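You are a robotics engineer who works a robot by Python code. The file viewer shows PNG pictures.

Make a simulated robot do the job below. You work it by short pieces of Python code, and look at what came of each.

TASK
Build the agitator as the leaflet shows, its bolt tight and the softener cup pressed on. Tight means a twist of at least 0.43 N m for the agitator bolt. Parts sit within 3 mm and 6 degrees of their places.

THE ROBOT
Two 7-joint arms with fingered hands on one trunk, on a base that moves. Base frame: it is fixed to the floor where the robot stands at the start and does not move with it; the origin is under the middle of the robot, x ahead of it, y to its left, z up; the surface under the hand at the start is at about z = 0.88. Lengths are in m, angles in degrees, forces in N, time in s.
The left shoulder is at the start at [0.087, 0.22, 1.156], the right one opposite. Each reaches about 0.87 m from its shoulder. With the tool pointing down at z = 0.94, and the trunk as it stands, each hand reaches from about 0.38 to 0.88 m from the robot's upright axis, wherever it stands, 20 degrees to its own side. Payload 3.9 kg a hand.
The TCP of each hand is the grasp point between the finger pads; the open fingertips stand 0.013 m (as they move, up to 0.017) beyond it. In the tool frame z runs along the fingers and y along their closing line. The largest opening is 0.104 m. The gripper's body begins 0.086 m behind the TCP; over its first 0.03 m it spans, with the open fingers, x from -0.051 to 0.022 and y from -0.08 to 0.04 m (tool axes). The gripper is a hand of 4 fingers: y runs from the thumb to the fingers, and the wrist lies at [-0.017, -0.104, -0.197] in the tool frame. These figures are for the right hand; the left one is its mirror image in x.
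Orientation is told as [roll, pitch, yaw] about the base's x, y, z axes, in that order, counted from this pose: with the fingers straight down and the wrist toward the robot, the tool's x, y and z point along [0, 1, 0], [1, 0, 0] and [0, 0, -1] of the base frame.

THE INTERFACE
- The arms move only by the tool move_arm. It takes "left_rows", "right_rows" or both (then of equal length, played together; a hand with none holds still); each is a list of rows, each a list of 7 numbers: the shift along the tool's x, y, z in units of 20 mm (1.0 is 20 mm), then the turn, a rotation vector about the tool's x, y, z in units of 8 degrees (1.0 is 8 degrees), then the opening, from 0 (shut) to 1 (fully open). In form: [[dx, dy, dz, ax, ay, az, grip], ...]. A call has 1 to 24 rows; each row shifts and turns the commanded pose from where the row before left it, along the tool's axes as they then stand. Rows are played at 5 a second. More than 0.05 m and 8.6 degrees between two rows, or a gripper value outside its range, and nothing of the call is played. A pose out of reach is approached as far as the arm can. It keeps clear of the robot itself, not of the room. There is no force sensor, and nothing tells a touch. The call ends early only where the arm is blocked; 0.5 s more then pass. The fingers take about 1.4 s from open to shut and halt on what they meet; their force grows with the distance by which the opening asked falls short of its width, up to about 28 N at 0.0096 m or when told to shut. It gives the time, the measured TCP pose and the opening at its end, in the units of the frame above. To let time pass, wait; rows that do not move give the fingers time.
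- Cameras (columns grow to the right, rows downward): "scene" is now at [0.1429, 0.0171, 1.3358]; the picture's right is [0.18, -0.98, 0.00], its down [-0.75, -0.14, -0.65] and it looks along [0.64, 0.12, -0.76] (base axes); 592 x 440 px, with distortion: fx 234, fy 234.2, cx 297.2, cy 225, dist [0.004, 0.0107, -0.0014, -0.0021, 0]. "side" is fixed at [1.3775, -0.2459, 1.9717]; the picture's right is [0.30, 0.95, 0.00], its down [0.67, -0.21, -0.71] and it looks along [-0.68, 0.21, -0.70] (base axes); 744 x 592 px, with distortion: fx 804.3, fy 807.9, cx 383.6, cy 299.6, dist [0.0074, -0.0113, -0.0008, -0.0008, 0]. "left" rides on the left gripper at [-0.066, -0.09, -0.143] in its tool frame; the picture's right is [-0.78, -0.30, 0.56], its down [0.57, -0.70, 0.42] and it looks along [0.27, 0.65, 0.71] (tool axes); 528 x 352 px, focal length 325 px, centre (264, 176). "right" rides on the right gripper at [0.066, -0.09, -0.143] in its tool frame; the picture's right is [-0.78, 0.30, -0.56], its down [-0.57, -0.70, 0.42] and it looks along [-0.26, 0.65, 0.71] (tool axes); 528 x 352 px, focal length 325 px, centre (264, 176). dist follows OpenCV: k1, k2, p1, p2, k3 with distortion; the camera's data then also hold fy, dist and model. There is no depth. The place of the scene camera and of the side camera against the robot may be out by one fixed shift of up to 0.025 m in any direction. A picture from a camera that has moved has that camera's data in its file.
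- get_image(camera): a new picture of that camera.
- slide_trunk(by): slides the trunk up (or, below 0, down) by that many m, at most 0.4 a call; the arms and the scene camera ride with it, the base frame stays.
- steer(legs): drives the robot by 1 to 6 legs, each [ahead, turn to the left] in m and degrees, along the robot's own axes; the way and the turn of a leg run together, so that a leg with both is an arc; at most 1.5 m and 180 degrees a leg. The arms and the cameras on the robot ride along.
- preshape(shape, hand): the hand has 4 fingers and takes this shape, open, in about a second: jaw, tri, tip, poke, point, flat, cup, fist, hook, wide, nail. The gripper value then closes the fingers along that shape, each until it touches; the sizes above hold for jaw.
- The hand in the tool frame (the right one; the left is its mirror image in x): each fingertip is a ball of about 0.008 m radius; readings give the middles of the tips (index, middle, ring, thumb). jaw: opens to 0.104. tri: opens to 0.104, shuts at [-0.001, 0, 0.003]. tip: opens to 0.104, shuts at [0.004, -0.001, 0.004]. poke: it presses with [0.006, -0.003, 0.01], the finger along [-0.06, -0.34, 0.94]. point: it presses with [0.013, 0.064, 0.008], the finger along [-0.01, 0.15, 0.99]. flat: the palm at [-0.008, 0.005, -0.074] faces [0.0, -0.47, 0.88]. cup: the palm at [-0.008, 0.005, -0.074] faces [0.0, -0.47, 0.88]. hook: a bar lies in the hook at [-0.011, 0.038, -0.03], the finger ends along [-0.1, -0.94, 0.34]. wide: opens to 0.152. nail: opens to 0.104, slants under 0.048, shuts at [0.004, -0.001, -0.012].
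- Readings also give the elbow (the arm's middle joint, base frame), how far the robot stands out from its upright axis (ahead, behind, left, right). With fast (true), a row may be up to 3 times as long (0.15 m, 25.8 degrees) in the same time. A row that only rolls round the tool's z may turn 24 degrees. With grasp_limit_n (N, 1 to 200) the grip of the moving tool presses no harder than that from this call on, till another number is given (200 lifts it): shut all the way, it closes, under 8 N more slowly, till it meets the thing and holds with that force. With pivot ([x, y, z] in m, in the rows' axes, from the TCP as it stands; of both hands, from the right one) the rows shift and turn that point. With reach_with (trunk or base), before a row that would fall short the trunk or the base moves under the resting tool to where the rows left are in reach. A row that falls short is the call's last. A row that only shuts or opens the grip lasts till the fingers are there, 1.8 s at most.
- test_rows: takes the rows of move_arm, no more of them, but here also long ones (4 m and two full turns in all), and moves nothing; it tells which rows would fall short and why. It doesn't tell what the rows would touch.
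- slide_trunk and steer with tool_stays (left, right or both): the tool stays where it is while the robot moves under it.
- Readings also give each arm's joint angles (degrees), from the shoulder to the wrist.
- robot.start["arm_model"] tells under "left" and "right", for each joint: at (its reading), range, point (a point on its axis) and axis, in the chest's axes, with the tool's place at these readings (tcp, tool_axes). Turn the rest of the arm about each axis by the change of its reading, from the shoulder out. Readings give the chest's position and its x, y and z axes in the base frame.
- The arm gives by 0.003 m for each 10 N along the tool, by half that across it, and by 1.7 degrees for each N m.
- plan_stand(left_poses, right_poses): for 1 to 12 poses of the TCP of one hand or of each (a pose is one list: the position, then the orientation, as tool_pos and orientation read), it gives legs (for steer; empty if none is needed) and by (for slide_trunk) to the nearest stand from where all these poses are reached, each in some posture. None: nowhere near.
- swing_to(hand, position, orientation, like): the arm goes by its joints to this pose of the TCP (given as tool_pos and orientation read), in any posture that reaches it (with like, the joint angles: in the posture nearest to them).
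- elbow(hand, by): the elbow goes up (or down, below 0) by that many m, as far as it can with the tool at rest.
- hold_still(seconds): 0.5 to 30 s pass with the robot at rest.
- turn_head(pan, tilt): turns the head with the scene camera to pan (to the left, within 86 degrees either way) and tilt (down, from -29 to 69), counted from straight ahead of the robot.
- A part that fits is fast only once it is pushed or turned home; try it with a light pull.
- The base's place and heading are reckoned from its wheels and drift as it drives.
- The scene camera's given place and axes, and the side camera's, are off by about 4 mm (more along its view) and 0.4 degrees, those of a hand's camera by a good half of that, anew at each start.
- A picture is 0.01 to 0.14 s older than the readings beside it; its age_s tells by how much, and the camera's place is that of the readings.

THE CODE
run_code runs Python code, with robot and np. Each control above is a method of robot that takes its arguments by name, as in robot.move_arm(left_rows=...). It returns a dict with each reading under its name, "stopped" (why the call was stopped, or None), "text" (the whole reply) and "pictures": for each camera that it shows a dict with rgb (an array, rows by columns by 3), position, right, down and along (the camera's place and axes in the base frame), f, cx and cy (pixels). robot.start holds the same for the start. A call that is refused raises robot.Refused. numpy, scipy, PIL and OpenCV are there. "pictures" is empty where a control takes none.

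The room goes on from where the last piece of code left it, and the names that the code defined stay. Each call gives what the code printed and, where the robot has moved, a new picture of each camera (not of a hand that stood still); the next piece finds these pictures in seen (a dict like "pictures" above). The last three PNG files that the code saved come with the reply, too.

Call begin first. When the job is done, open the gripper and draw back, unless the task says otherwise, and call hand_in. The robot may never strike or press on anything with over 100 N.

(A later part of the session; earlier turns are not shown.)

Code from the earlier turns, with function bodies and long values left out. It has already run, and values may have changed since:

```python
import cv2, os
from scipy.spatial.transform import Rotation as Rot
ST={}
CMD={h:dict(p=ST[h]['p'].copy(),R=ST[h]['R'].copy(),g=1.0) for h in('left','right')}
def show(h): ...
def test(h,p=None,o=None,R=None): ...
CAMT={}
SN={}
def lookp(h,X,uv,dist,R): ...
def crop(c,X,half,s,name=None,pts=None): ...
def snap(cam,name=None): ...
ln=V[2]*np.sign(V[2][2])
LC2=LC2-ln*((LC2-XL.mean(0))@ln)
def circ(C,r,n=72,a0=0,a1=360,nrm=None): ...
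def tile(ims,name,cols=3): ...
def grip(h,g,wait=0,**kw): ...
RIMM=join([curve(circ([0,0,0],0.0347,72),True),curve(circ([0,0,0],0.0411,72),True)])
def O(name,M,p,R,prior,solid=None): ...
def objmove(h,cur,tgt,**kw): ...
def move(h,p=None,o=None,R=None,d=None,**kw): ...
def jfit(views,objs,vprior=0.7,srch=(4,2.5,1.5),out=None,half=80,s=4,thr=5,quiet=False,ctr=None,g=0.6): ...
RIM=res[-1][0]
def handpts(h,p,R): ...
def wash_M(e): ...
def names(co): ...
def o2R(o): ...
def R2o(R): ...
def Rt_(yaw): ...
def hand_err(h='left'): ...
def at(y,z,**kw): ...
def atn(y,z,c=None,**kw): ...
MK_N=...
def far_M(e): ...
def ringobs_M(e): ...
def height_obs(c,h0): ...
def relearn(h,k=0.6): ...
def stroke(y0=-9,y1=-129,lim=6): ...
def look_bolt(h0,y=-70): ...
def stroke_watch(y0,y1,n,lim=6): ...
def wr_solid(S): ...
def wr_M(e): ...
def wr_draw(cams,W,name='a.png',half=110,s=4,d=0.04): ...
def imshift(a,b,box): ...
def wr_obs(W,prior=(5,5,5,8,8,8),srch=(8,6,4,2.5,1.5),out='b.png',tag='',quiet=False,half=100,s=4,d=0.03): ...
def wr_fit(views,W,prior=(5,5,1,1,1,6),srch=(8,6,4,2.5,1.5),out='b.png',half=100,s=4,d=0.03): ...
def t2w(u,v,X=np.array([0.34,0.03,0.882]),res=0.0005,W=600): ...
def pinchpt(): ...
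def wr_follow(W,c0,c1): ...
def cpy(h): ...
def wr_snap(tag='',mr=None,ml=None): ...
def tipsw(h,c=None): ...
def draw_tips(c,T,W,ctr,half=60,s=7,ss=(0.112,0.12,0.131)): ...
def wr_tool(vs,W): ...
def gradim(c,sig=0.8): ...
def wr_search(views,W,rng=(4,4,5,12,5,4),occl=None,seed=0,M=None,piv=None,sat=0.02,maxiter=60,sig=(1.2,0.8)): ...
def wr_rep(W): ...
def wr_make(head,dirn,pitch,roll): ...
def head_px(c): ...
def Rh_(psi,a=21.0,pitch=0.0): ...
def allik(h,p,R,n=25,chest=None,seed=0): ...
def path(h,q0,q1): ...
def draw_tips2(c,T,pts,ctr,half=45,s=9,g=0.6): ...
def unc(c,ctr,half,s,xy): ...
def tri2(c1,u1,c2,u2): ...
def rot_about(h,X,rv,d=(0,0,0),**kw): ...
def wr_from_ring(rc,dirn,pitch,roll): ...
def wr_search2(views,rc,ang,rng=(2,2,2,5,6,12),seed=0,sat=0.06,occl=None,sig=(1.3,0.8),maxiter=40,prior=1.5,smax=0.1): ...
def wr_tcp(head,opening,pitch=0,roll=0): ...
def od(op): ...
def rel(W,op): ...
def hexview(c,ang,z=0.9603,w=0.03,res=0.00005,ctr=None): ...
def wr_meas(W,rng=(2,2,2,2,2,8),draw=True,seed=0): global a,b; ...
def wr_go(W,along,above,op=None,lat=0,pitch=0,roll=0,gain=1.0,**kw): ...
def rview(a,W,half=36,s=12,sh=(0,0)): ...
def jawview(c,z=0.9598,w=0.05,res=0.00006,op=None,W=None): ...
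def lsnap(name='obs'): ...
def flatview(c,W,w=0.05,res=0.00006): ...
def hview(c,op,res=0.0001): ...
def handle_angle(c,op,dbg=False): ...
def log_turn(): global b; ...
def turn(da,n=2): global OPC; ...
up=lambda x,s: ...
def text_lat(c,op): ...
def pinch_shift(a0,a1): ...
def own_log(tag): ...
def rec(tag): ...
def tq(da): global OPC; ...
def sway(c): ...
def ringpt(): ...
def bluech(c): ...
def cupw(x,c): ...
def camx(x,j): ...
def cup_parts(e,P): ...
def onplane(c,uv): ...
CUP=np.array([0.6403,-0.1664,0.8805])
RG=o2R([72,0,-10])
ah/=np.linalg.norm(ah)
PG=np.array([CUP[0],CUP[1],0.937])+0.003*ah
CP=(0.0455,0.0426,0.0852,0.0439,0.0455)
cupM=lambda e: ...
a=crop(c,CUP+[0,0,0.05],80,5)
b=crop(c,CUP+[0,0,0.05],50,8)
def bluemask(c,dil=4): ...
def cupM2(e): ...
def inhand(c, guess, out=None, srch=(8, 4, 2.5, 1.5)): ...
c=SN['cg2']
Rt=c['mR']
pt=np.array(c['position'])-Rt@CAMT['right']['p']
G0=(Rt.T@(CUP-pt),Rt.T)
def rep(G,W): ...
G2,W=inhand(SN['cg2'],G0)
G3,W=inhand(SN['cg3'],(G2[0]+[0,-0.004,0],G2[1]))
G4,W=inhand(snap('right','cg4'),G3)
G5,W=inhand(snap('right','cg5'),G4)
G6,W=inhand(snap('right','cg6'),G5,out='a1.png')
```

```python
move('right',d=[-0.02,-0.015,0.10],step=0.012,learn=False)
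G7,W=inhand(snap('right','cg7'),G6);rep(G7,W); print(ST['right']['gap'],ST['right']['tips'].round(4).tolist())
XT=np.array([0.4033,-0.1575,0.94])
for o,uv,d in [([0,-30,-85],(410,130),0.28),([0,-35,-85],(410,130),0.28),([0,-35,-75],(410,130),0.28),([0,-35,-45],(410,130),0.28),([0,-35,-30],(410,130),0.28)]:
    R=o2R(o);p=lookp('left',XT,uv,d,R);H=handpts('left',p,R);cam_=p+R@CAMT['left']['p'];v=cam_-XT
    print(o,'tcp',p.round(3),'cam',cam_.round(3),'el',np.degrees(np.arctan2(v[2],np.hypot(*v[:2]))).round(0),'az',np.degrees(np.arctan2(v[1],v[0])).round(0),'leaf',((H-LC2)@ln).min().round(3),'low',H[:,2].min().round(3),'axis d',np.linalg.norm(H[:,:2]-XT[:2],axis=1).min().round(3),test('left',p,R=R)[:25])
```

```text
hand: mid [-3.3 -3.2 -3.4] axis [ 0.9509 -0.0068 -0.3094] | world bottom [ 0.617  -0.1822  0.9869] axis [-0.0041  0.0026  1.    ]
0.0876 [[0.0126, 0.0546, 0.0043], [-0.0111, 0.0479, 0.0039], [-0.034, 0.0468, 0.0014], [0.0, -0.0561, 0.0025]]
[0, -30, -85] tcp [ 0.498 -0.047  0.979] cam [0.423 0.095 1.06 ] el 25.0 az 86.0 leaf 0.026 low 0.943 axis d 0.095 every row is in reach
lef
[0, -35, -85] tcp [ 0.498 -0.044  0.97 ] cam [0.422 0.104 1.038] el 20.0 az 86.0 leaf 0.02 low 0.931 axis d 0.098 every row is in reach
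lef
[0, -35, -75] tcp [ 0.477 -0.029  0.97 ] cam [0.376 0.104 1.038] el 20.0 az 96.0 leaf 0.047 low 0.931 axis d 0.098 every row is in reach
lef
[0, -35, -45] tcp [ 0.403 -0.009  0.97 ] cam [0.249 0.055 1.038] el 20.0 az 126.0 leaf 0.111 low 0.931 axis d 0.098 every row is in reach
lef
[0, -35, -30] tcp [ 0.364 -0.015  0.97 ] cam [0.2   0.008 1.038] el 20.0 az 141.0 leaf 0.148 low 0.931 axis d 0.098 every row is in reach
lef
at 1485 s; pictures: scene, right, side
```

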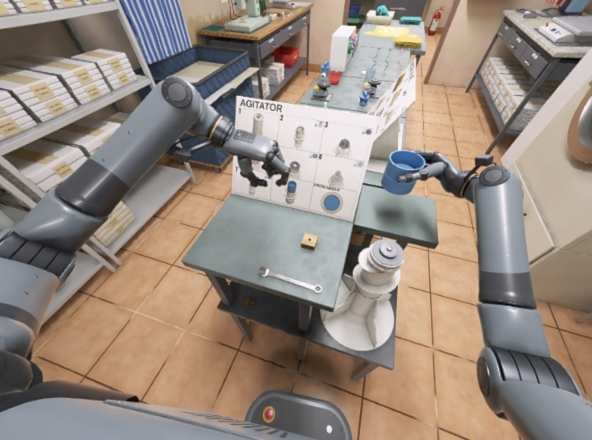

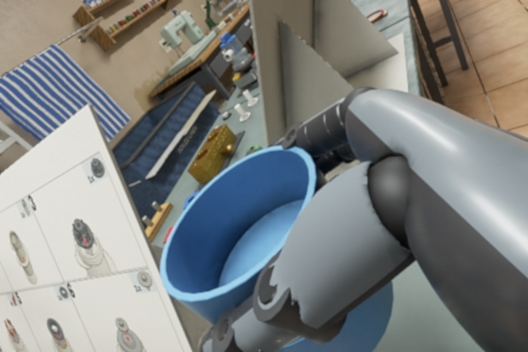

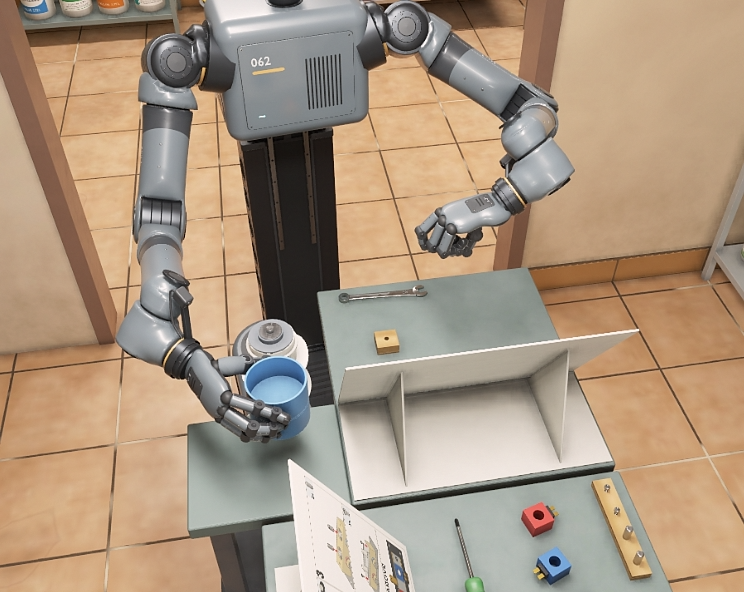

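```python
Wc=W
objmove('right',Wc,(np.array([0.4033,-0.1575,0.987]),Wc[1]),step=0.015)
G8,W=inhand(snap('right','cg8'),G7);rep(G8,W); show('right'); print(ST['right']['tips'].round(4).tolist())
RL1=o2R([0,-32,-78]);PL1=lookp('left',XT,(410,150),0.27,RL1); print(PL1,((handpts('left',PL1,RL1)-LC2)@ln).min())
move('left',PL1+[0,0.06,0.03],R=RL1); move('left',PL1,R=RL1,step=0.015); robot.hold_still(seconds=0.5)
c=snap('left','lo1')
crop(c,XT+[0,0,0.04],140,4,'a1.png',pts=np.vstack([W[0]+cupM2(W[1].T@(np.array(c['position'])-W[0]))[0]@W[1].T, RIM+RIMM[0] if not callable(RIMM) else RIM[None]]))
```

```text
hand: mid [-3.3 -3.3 -3.8] axis [ 0.9534 -0.0092 -0.3016] | world bottom [ 0.4038 -0.1579  0.9868] axis [-0.0049  0.0096  0.9999]
right p [ 0.4086 -0.152   1.0456] o [ 72.1   0.  -10.3] gap 0.0876 q [-10.2, 14.2, 4.3, 132.6, 60.6, -58.3, 42.6] elb [-0.0585, -0.2956, 0.9669] t 1488.8
[[0.0126, 0.0546, 0.0043], [-0.0111, 0.0479, 0.0039], [-0.034, 0.0468, 0.0014], [0.0, -0.0561, 0.0025]]
[ 0.4769 -0.0497  0.9828] 0.050013805649566256
a1.png origin 242 -31 scale 4
at 1492 s; pictures: scene, right, left, side, a1.png
```

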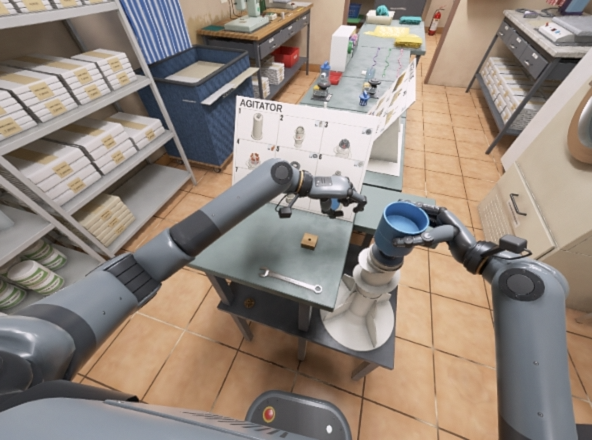

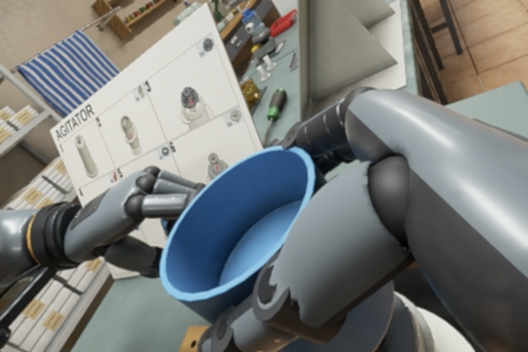

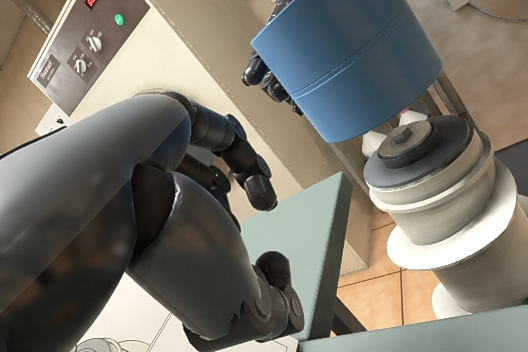

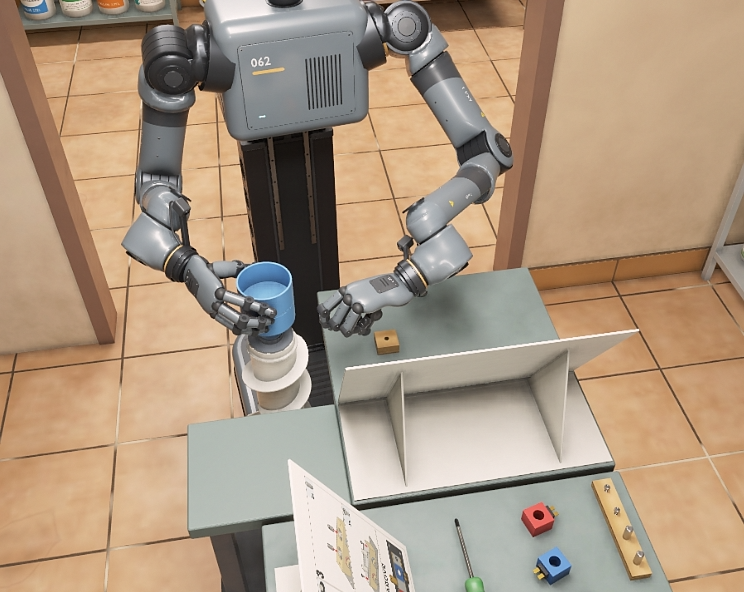

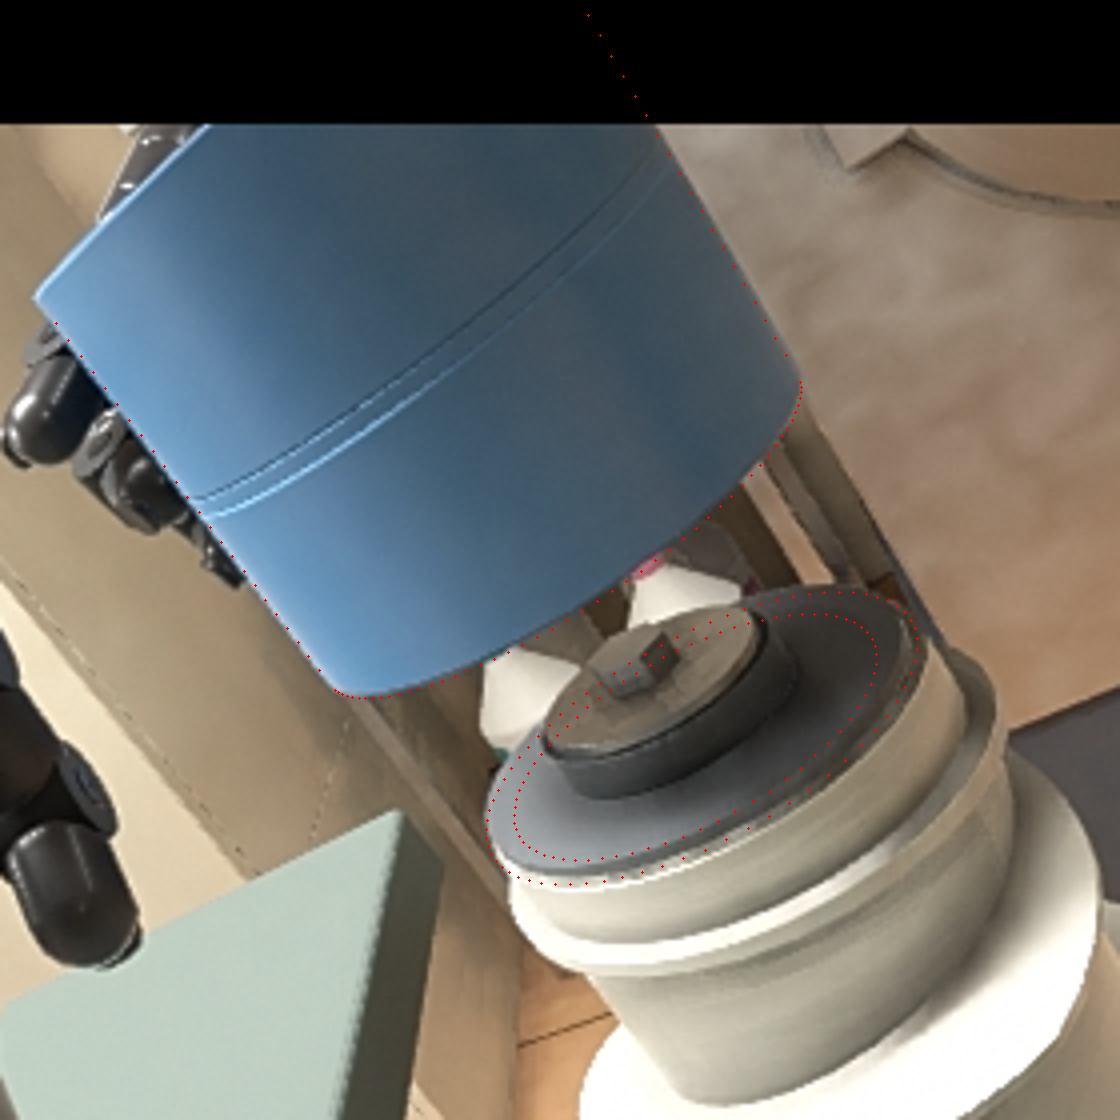

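```python
move('right',d=[0,0,-0.033],step=0.008,learn=False); robot.hold_still(seconds=0.5)
G9,W=inhand(snap('right','cg9'),G8);rep(G9,W)
snap('left','lo2'); snap('scene','so2'); snap('side','do2')
RL2=o2R([0,-32,-25]);PL2=lookp('left',XT,(410,160),0.27,RL2); print(PL2,PL2+RL2@CAMT['left']['p'])
RLm=o2R([0,-32,-52]);PLm=lookp('left',XT,(410,155),0.29,RLm)
move('left',PLm,R=RLm); move('left',PL2,R=RL2,step=0.015); robot.hold_still(seconds=0.5); snap('left','lo3'); show('left')
ims=[]
for n in('lo2','lo3'):
    c=SN[n]; e=np.array(c['position'])
    ims.append(crop(c,XT+[0,0,0.01],110,4,pts=np.vstack([W[0]+cupM2(W[1].T@(e-W[0]))[0]@W[1].T, circ(RIM+[0,0,-0.014],0.045), circ(RIM,0.041)])))
tile(ims,'a1.png')
```

```text
hand: mid [-3.2 -3.3 -3.4] axis [ 0.952  -0.0071 -0.306 ] | world bottom [ 0.4042 -0.1584  0.9531] axis [-0.0062  0.0054  1.    ]
[ 0.3619 -0.0388  0.9885] [ 0.1991 -0.0322  1.0645]
left p [ 0.3619 -0.0381  0.9881] o [  0.1 -32.1 -24.9] gap 0.0243 q [-9.3, 9.0, -48.7, 127.3, -27.3, -49.8, 25.8] elb [-0.0608, 0.246, 0.9596] t 1497.0
at 1498 s; pictures: scene, right, left, side, a1.png
```

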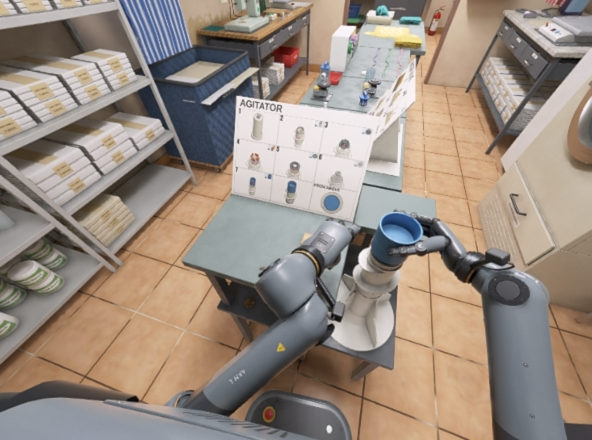

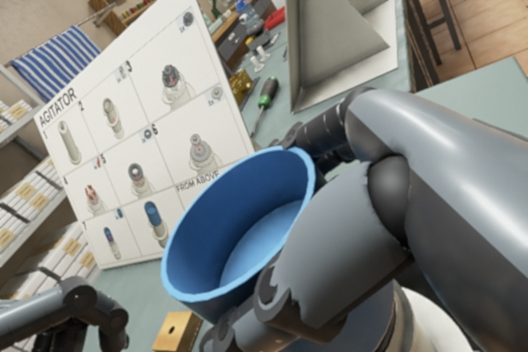

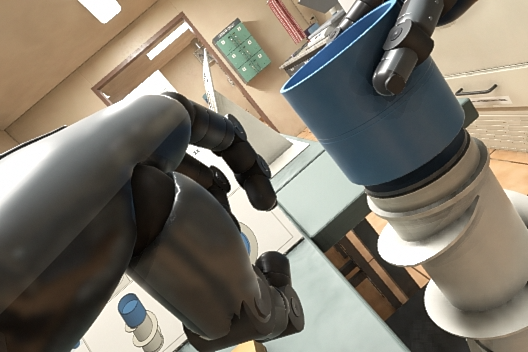

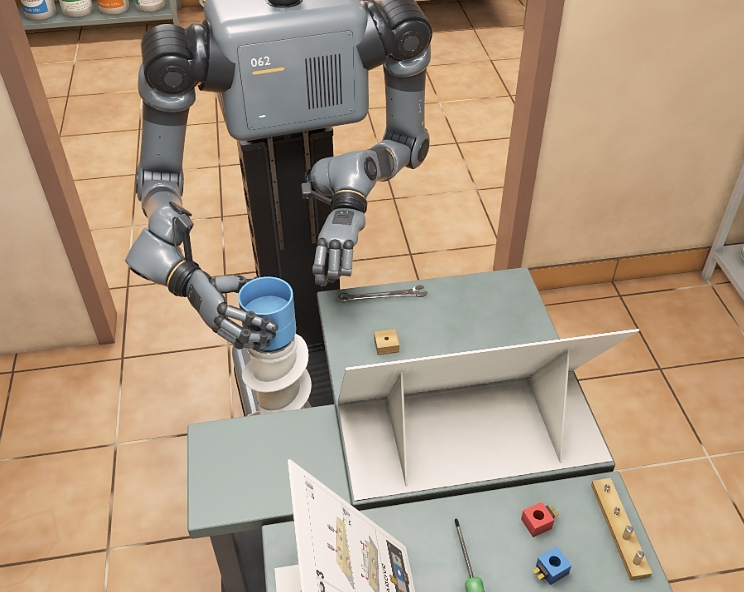

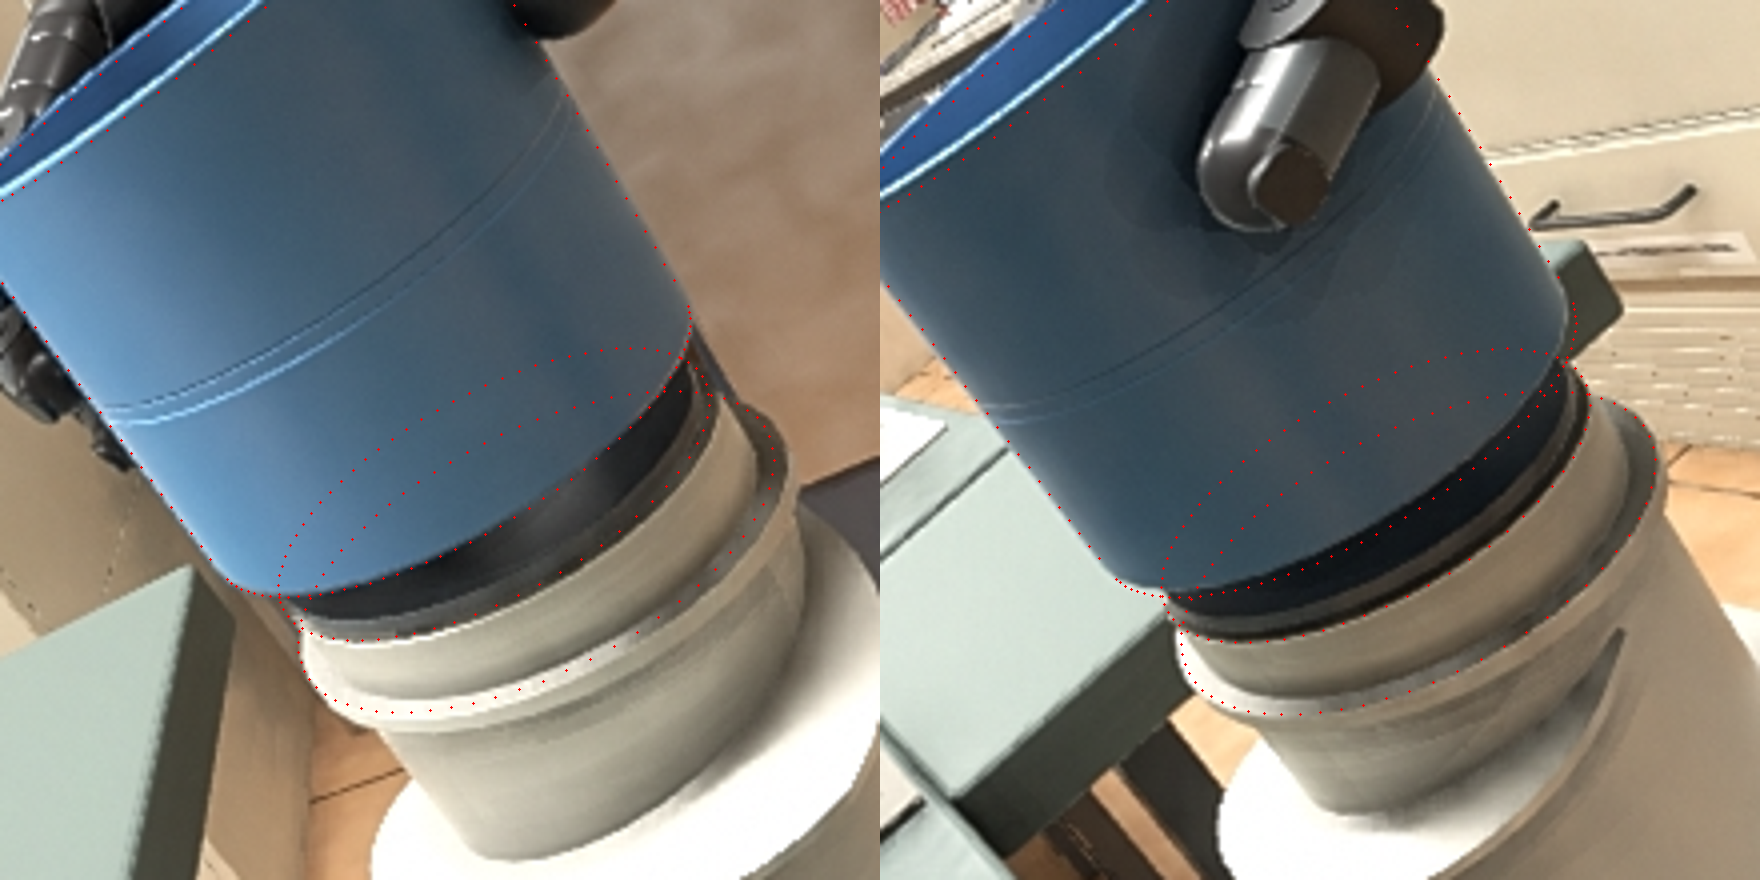

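```python
AP=[0.041,0.014,0.0455]
def augM(e,rim=True):
    r,hb,rr=AP; az=np.arctan2(e[1],e[0]); d=np.hypot(e[0],e[1]); ph=np.arccos(r/d); out=[]
    def arc(r,z,a0,a1,n):
        a=np.linspace(a0,a1,n);return np.c_[r*np.cos(a),r*np.sin(a),np.full(n,z)],np.c_[-np.sin(a),np.cos(a),0*a]
    if rim:
        out.append(arc(r,0,az-ph*0.97,az+ph*0.97,40)); out.append(arc(r,-hb,az-ph*0.97,az+ph*0.97,40))
    out.append(arc(rr,-hb,az-ph*1.2,az+ph*1.2,50))
    for s in (1,-1):
        a=az+s*ph; z=np.r_[np.linspace(-0.012,-0.002,6),np.linspace(-0.13,-0.024,40)] if rim else np.linspace(-0.13,-0.024,40)
        out.append((np.c_[r*np.cos(a)+0*z,r*np.sin(a)+0*z,z],np.tile([0,0,1.],(len(z),1))))
    return np.vstack([o_[0] for o_ in out]),np.vstack([o_[1] for o_ in out])
def cup_solid(Q): return (np.hypot(Q[...,0],Q[...,1])<0.045)&(Q[...,2]>0.0003)&(Q[...,2]<0.085)
def cupM3(e):
    P,T=cupM2(e); return P,T
def relfit(views,W,out=None,srch=(4,2.5,1.5),M=augM,A=None,ap=[2,2,2,0.3,0.3,0.01]):
    (a,Ra),(p,Rc)=jfit(views,[O('aug',M,RIM if A is None else A,np.eye(3),ap),O('cup',cupM3,W[0],W[1],[4,4,4,2,2,0.01])],vprior=1.5,srch=srch,out=out,half=110,s=4,quiet=True,ctr=XT+[0,0,0.01],thr=4)
    print(views,'aug',a.round(4),Ra[:,2].round(4),'| cup-aug mm',((p-a)*1000).round(2),'cup axis',Rc[:,2].round(4),'shift',(jfit.shift*1000).round(1).tolist())
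    return (a,Ra),(p,Rc)
for n in('lo2','lo3'): SN[n]['mask']=MK_N
A_,C_=relfit(['lo2'],W);A_,C_=relfit(['lo3'],(W[0]+[0,0,0.002],W[1]))
A_,C_=relfit(['lo2','lo3'],(W[0]+[0,0,0.001],W[1]),out='a1.png')
```

```text
Traceback (most recent call last):
  File "code292", line 21, in <module>
    A_,C_=relfit(['lo2'],W);A_,C_=relfit(['lo3'],(W[0]+[0,0,0.002],W[1]))
          ~~~~~~^^^^^^^^^^^
  File "code292", line 17, in relfit
    (a,Ra),(p,Rc)=jfit(views,[O('aug',M,RIM if A is None else A,np.eye(3),ap),O('cup',cupM3,W[0],W[1],[4,4,4,2,2,0.01])],vprior=1.5,srch=srch,out=out,half=110,s=4,quiet=True,ctr=XT+[0,0,0.01],thr=4)
                  ~~~~^^^^^^^^^^^^^^^^^^^^^^^^^^^^^^^^^^^^^^^^^^^^^^^^^^^^^^^^^^^^^^^^^^^^^^^^^^^^^^^^^^^^^^^^^^^^^^^^^^^^^^^^^^^^^^^^^^^^^^^^^^^^^^^^^^^^^^^^^^^^^^^^^^^^^^^^^^^^^^^^^^^^^^^^^^^^^^^^
  File "code87", line 24, in jfit
    idx,E,N=findedges(dict(c,rgb=org_[j]) if oc else c,Pw,Mv[1]@RR.T,sr*(1.4 if oc else 1),thr=12 if oc else thr,valid=val)
            ~~~~~~~~~^^^^^^^^^^^^^^^^^^^^^^^^^^^^^^^^^^^^^^^^^^^^^^^^^^^^^^^^^^^^^^^^^^^^^^^^^^^^^^^^^^^^^^^^^^^^^^^^^^^^^^
  File "code49", line 24, in findedges
    if c.get('mask') is not None and c['mask'][int(u[1]),int(u[0])]: continue
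                                     ~~~~~~~~~^^^^^^^^^^^^^^^^^^^^^
TypeError: list indices must be integers or slices, not tuple
at 1498 s; pictures: none, as the robot has not moved
```

```python
for n in('lo2','lo3'): SN[n]['mask']=None
A_,C_=relfit(['lo2'],W);A_,C_=relfit(['lo3'],(W[0]+[0,0,0.002],W[1]))
A_,C_=relfit(['lo2','lo3'],(W[0]+[0,0,0.001],W[1]),out='a1.png')
```

```text
['lo2'] aug [ 0.4028 -0.1567  0.9378] [ 0.0008 -0.0005  1.    ] | cup-aug mm [ 1.68 -0.56 16.99] cup axis [-0.01    0.0161  0.9998] shift [[0.3, -0.6, 0.0]]
['lo3'] aug [ 0.4033 -0.1574  0.9384] [0.0021 0.     1.    ] | cup-aug mm [ 1.12 -0.84 16.56] cup axis [-0.0077  0.0077  0.9999] shift [[-0.0, -0.1, -0.0]]
['lo2', 'lo3'] aug [ 0.4029 -0.1566  0.9384] [0.0015 0.0006 1.    ] | cup-aug mm [ 1.6  -1.19 16.28] cup axis [-0.0087  0.0099  0.9999] shift [[0.4, -1.1, 0.1], [-0.1, 0.5, -0.3]]
at 1498 s; pictures: a1.png
```

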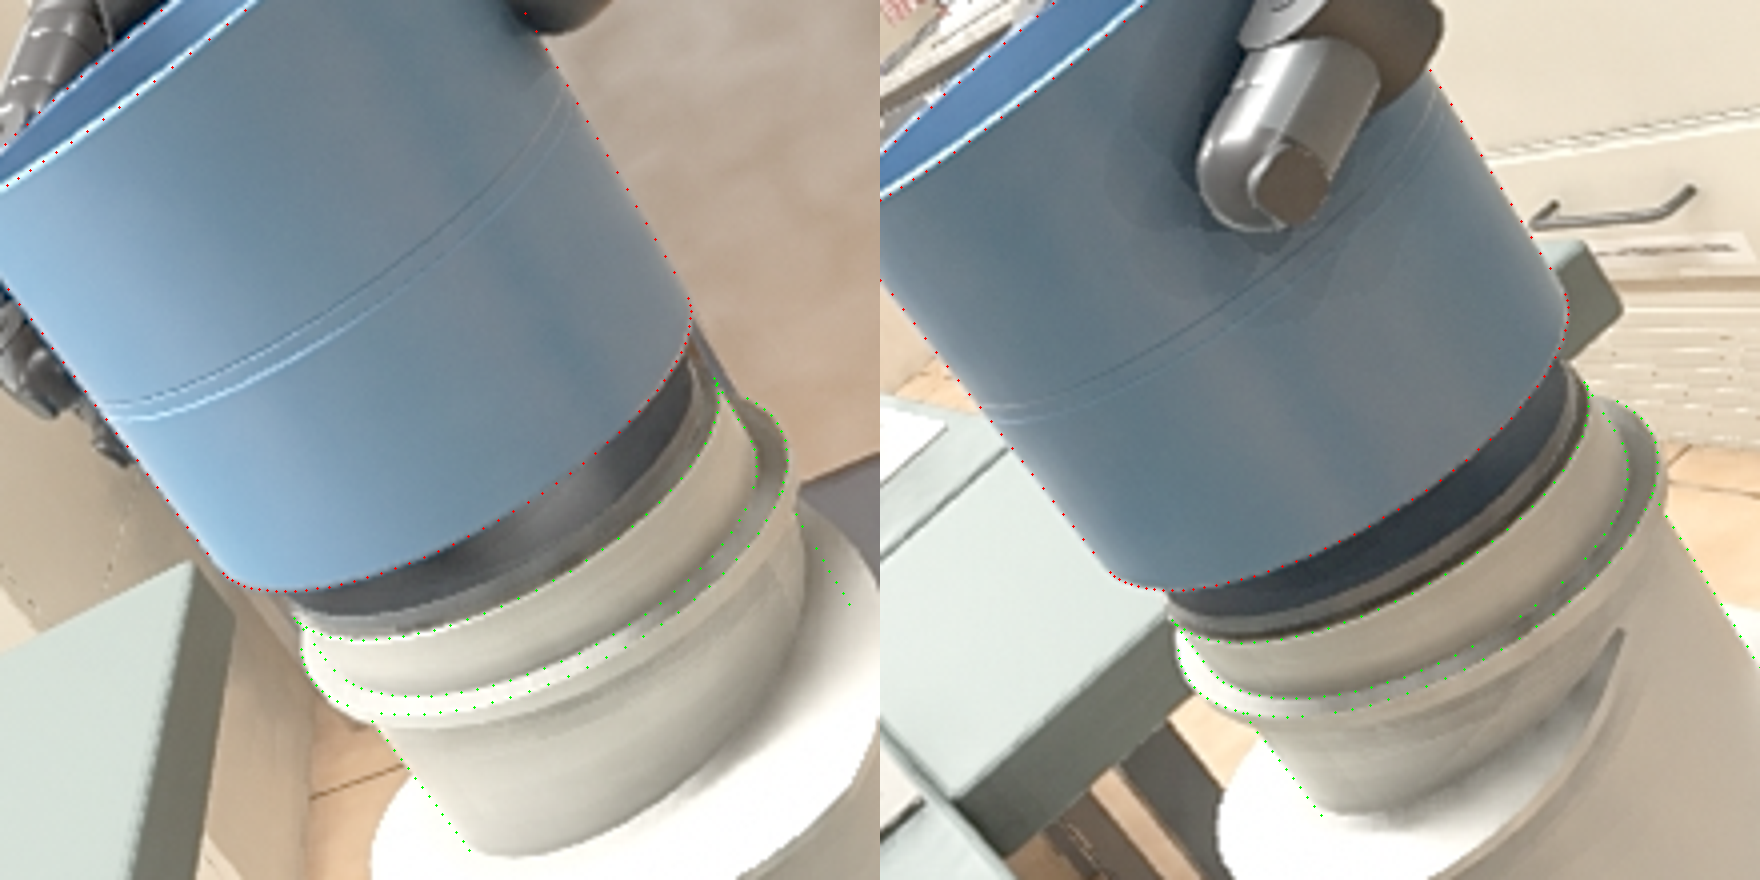

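```python
def corr(A_,C_,dz,k=1.0,kt=1.0):
    ax=C_[1][:,2]; rv=np.degrees(np.cross(ax,[0,0,1]))*kt; d=(A_[0]-C_[0])*k; d[2]=dz
    print('rot',rv.round(2),'d',(d*1000).round(2)); rot_about('right',C_[0],rv,d=d,n=4)
    return (C_[0]+d,Rot.from_rotvec(np.radians(rv)).as_matrix()@C_[1])
Wn=corr(A_,C_,-0.010); robot.hold_still(seconds=0.5)
snap('left','lo4'); G10,W=inhand(snap('right','cg10'),G9);rep(G10,W)
move('left',PLm,R=RLm); move('left',PL1,R=RL1,step=0.015); robot.hold_still(seconds=0.5); snap('left','lo5')
relfit(['lo4'],Wn);relfit(['lo5'],Wn)
A_,C_=relfit(['lo4','lo5'],Wn,out='a1.png'); show('right')
```

```text
rot [ 0.57  0.5  -0.  ] d [ -1.6    1.19 -10.  ]
hand: mid [-3.3 -3.4 -3.7] axis [ 0.954  -0.0084 -0.2997] | world bottom [ 0.4022 -0.1578  0.943 ] axis [0.0059 0.0059 1.    ]
['lo4'] aug [ 0.4032 -0.1575  0.9384] [ 0.0021 -0.0006  1.    ] | cup-aug mm [-0.75  0.61  6.49] cup axis [0.0046 0.0014 1.    ] shift [[0.1, -0.0, -0.1]]
['lo5'] aug [ 0.4029 -0.1573  0.9384] [ 0.0007 -0.0006  1.    ] | cup-aug mm [-0.71  0.7   7.22] cup axis [0.004  0.0198 0.9998] shift [[0.3, -0.1, -0.2]]
['lo4', 'lo5'] aug [ 0.403  -0.1572  0.9386] [ 0.001  -0.0001  1.    ] | cup-aug mm [-0.68  0.46  6.48] cup axis [0.0033 0.0054 1.    ] shift [[-0.0, 0.1, -0.0], [0.3, -0.3, -0.2]]
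right p [ 0.4058 -0.1533  1.0021] o [ 72.2   0.7 -10.1] gap 0.0876 q [-12.8, 13.4, 3.2, 128.0, 63.7, -55.0, 35.8] elb [-0.0686, -0.2942, 0.9713] t 1502.5
at 1503 s; pictures: scene, right, left, side, a1.png
```

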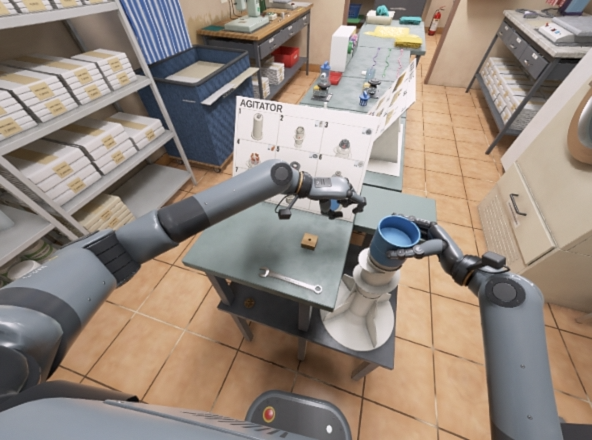

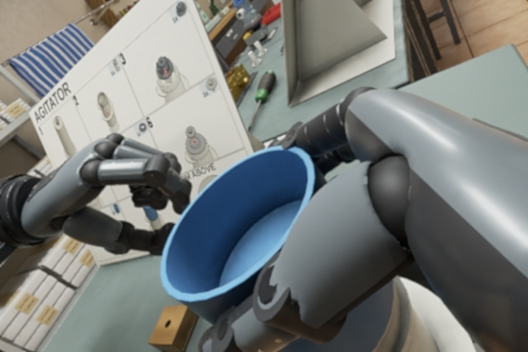

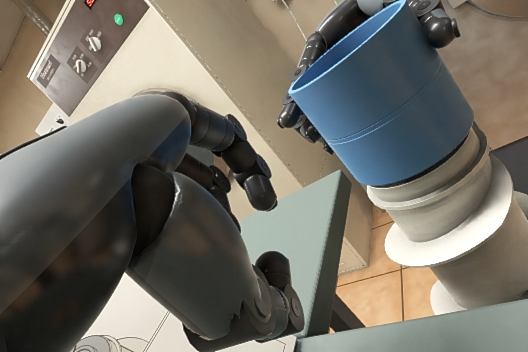

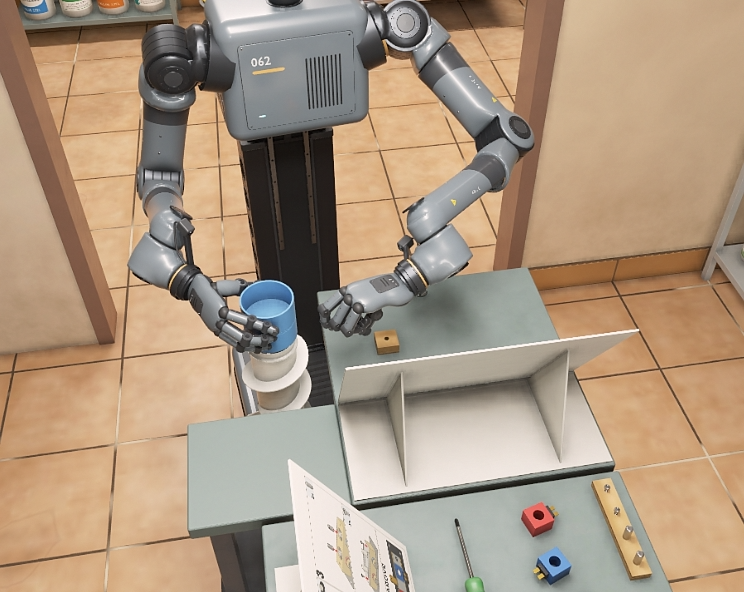

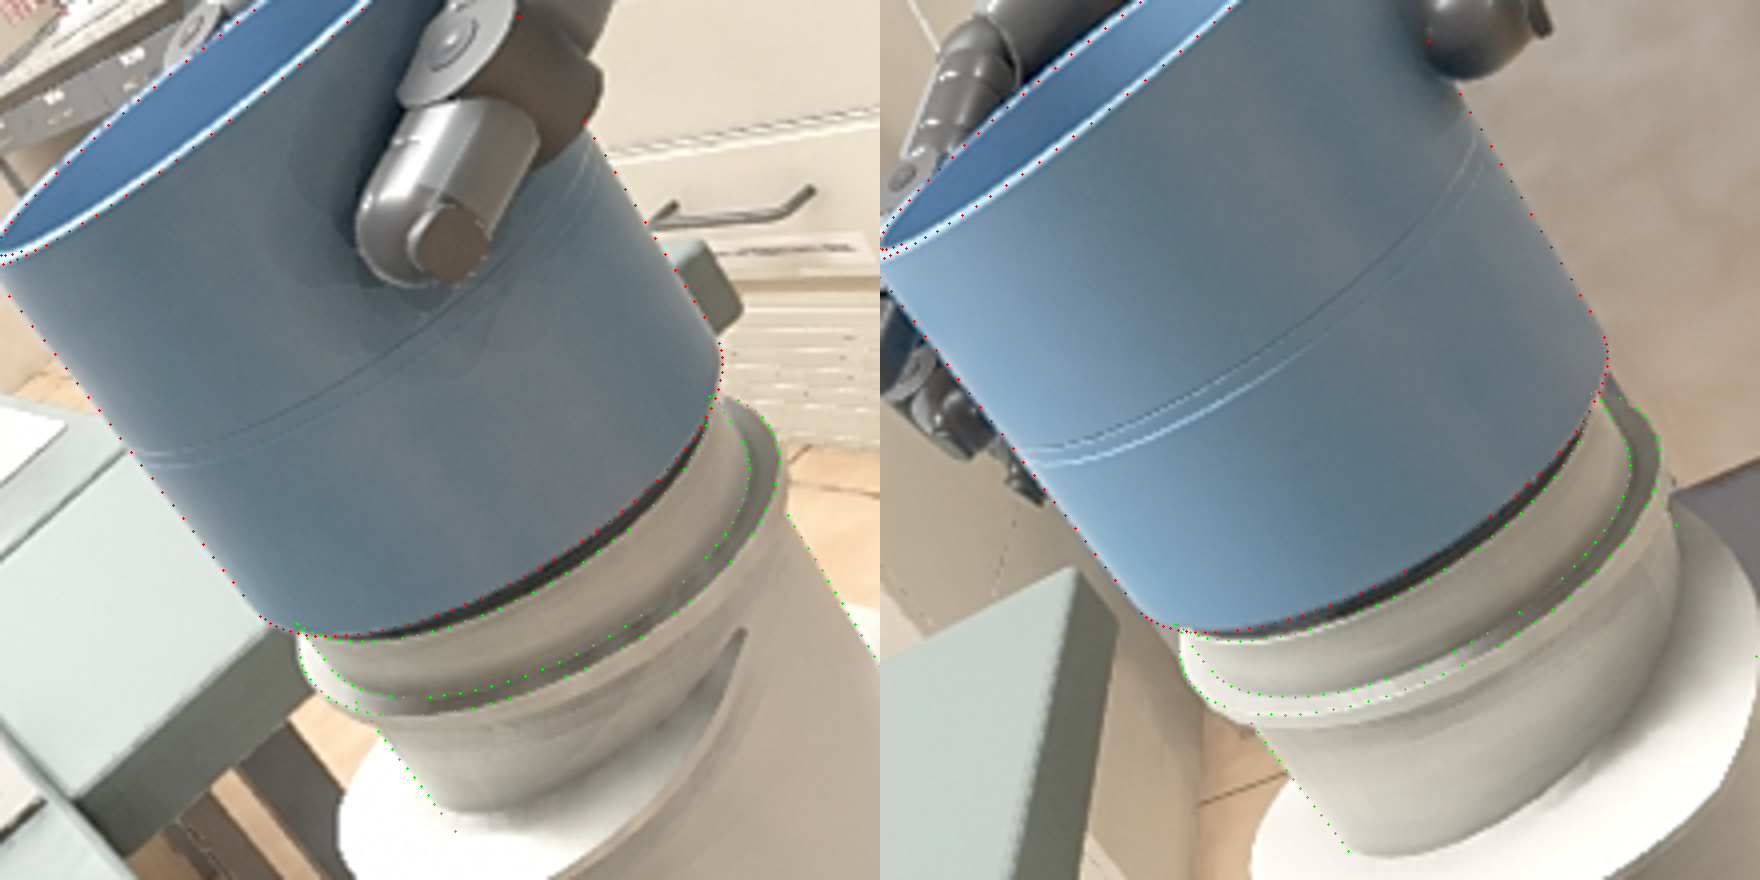

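```python
def augM_lo(e): 
    P,T=augM(e); return P[40:],T[40:]
Wn=corr(A_,C_,-0.0045,k=0.8,kt=0.6); robot.hold_still(seconds=0.5)
snap('left','lo6'); A_,C_=relfit(['lo6'],Wn,M=augM_lo,srch=(2.5,1.5)); G11,W=inhand(snap('right','cg11'),G10);rep(G11,W); print('lag',((ST['right']['p']-CMD['right']['p'])*1000).round(1))
if np.linalg.norm((C_[0]-A_[0])[:2])<0.0011:
    move('right',d=[0,0,-0.005],n=4,learn=False); robot.hold_still(seconds=0.5)
    snap('left','lo7'); A_,C_=relfit(['lo7'],(C_[0]+[0,0,-0.004],C_[1]),M=augM_lo,out='a1.png'); G12,W=inhand(snap('right','cg12'),G11);rep(G12,W); print('lag',((ST['right']['p']-CMD['right']['p'])*1000).round(1))
```

```text
rot [ 0.18 -0.11  0.  ] d [ 0.54 -0.37 -4.5 ]
['lo6'] aug [ 0.403  -0.1573  0.9384] [0.0018 0.001  1.    ] | cup-aug mm [-1.38 -1.07  2.31] cup axis [0.005  0.0201 0.9998] shift [[0.3, 0.0, -0.1]]
hand: mid [-3.3 -3.3 -3.4] axis [ 0.9543 -0.0074 -0.2988] | world bottom [ 0.4022 -0.1581  0.9388] axis [0.0065 0.0047 1.    ]
lag [ 0.5 -0.7 -2. ]
at 1505 s; pictures: scene, right, side
```

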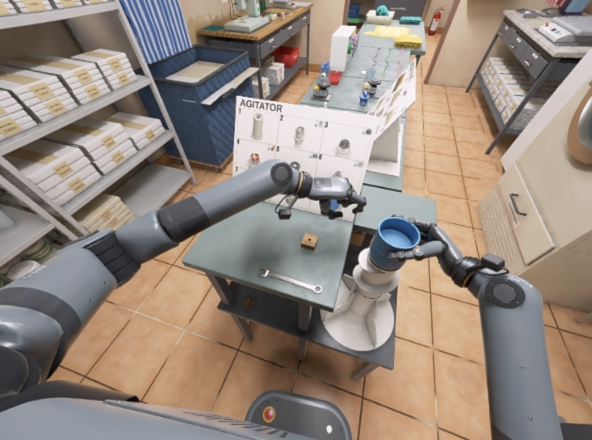

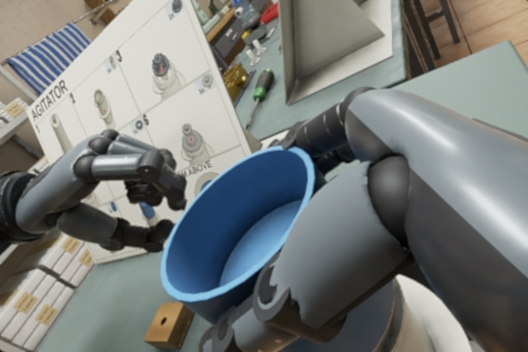

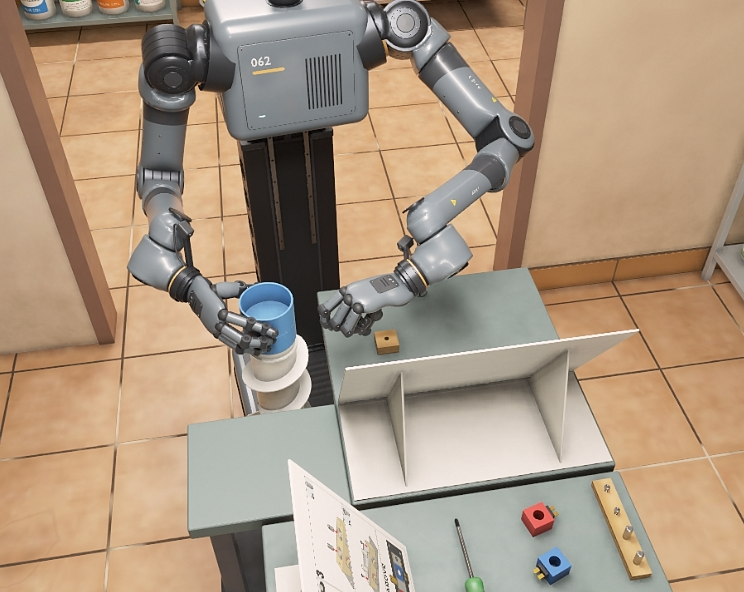

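```python
move('left',PLm,R=RLm); move('left',PL2,R=RL2,step=0.015); robot.hold_still(seconds=0.5); snap('left','lo7')
def cupM3(e):
    P,T=cupM2(e); k=P[:,2]<0.083; return P[k],T[k]
relfit(['lo4','lo5'],(Wn[0]+[0,0,0.0045],Wn[1]))
relfit(['lo6'],Wn,M=augM_lo);relfit(['lo7'],Wn,M=augM_lo)
A_,C_=relfit(['lo6','lo7'],Wn,M=augM_lo,out='a1.png')
```

```text
['lo4', 'lo5'] aug [ 0.4031 -0.1573  0.9386] [ 0.0012 -0.0004  1.    ] | cup-aug mm [-0.66  0.56  6.34] cup axis [0.0048 0.0021 1.    ] shift [[-0.2, 0.3, 0.2], [0.4, -0.4, -0.3]]
['lo6'] aug [ 0.403  -0.1573  0.9384] [0.0018 0.001  1.    ] | cup-aug mm [-1.31 -0.89  2.3 ] cup axis [0.003  0.0167 0.9999] shift [[0.3, 0.0, -0.1]]
['lo7'] aug [ 0.4032 -0.1579  0.9388] [0.0007 0.0002 1.    ] | cup-aug mm [-0.76 -1.06  1.5 ] cup axis [-0.0009  0.0085  1.    ] shift [[0.1, 0.5, -0.2]]
['lo6', 'lo7'] aug [ 0.4031 -0.1577  0.9386] [ 0.002  -0.0001  1.    ] | cup-aug mm [-1.27 -0.82  1.92] cup axis [0.0024 0.0073 1.    ] shift [[0.5, -0.5, -0.0], [-0.2, 0.8, -0.1]]
at 1509 s; pictures: scene, left, side, a1.png
```

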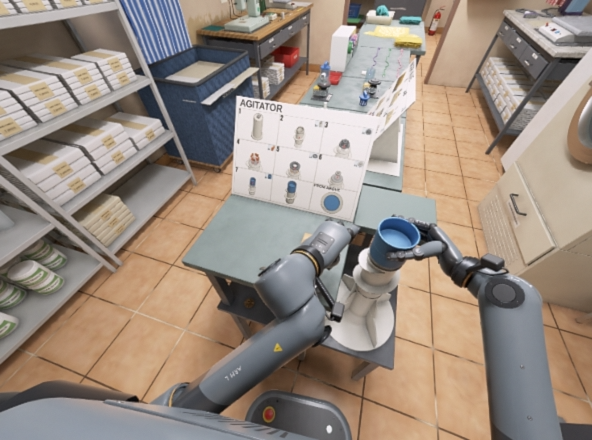

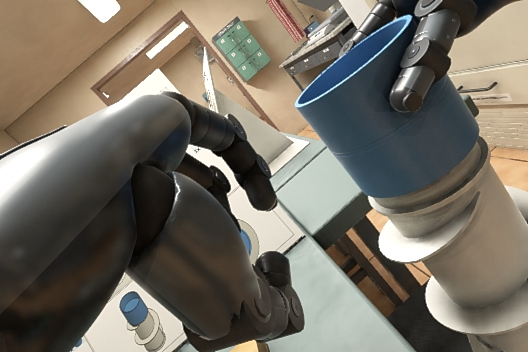

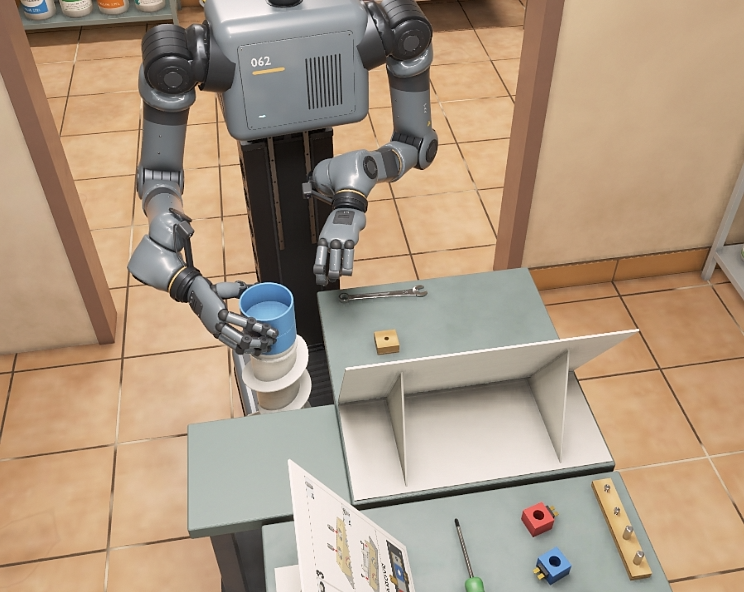

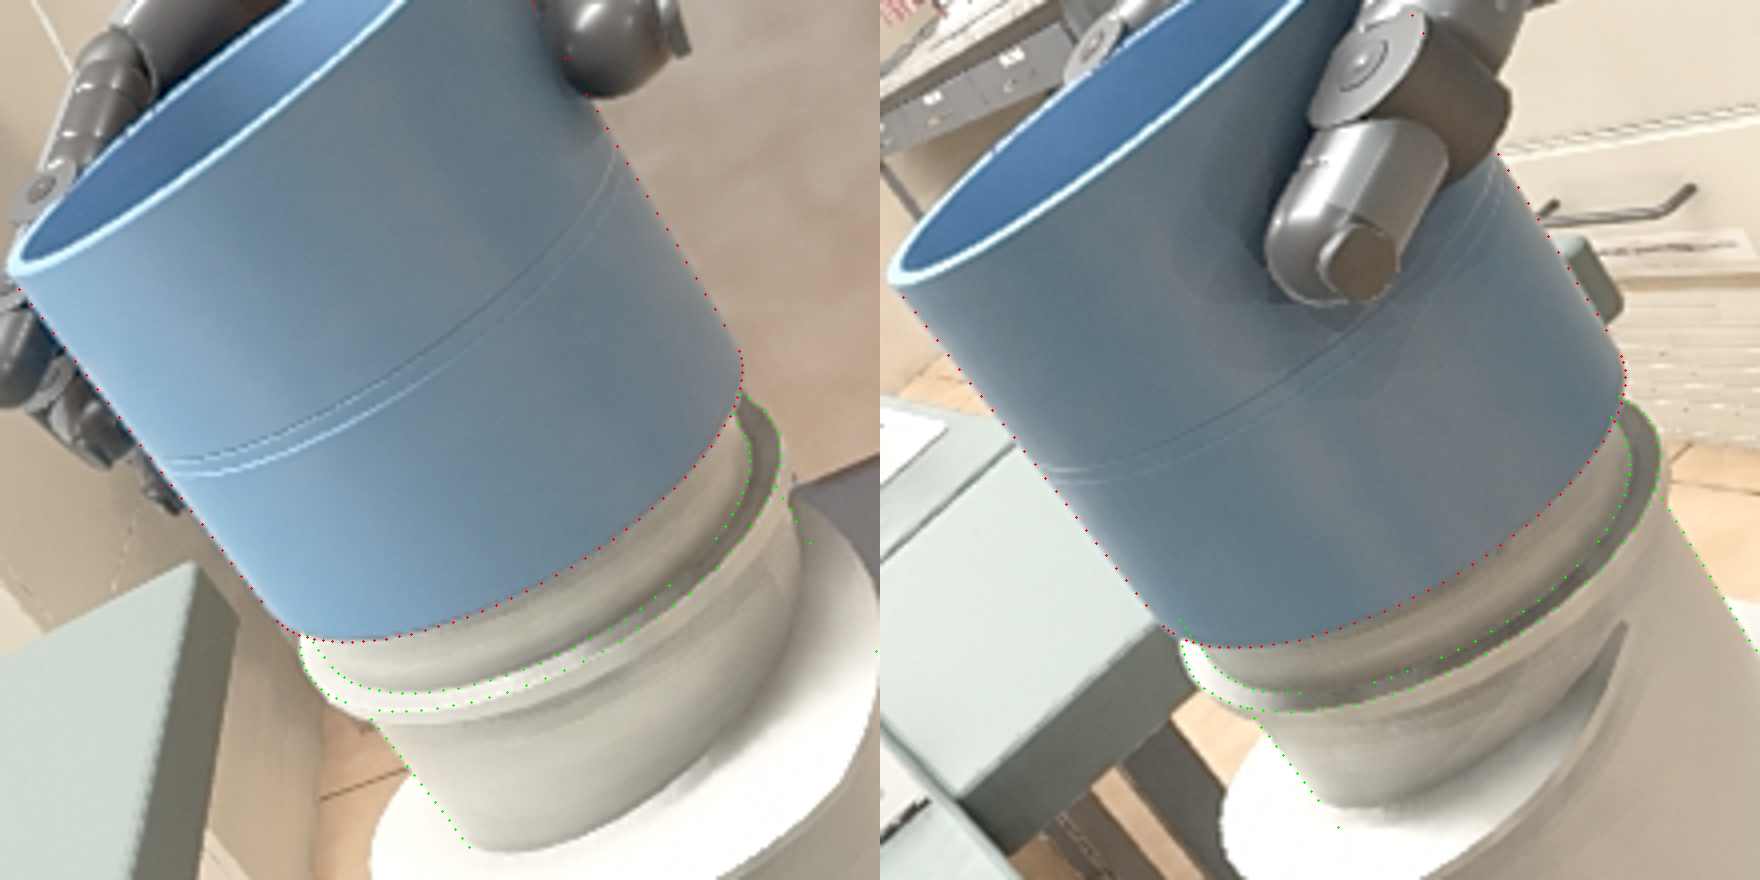

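```python
move('right',d=[0.0011,0.0007,0],n=2,learn=False); robot.hold_still(seconds=0.5)
snap('left','lo8'); A_,C_=relfit(['lo8'],(C_[0]+[0.001,0.0007,0],C_[1]),M=augM_lo,srch=(2.5,1.5)); print('lag',((ST['right']['p']-CMD['right']['p'])*1000).round(1))
move('left',PLm,R=RLm); move('left',PL1,R=RL1,step=0.015); robot.hold_still(seconds=0.5); snap('left','lo9')
relfit(['lo9'],C_,M=augM_lo)
A_,C_=relfit(['lo8','lo9'],C_,M=augM_lo)
```

```text
['lo8'] aug [ 0.4032 -0.1581  0.9387] [0.0007 0.0001 1.    ] | cup-aug mm [0.33 0.15 1.95] cup axis [-0.0014  0.008   1.    ] shift [[-0.0, 0.3, -0.3]]
lag [-1.5 -1.4 -0.3]
['lo9'] aug [ 0.403  -0.157   0.9387] [0.0022 0.0003 1.    ] | cup-aug mm [0.2  0.37 2.17] cup axis [0.0037 0.0199 0.9998] shift [[0.2, -0.5, -0.3]]
['lo8', 'lo9'] aug [ 0.4031 -0.1574  0.9388] [ 0.0022 -0.001   1.    ] | cup-aug mm [0.2  0.18 1.75] cup axis [0.005  0.0073 1.    ] shift [[-0.1, 1.0, -0.1], [0.3, -1.1, -0.2]]
at 1515 s; pictures: scene, left, side
```

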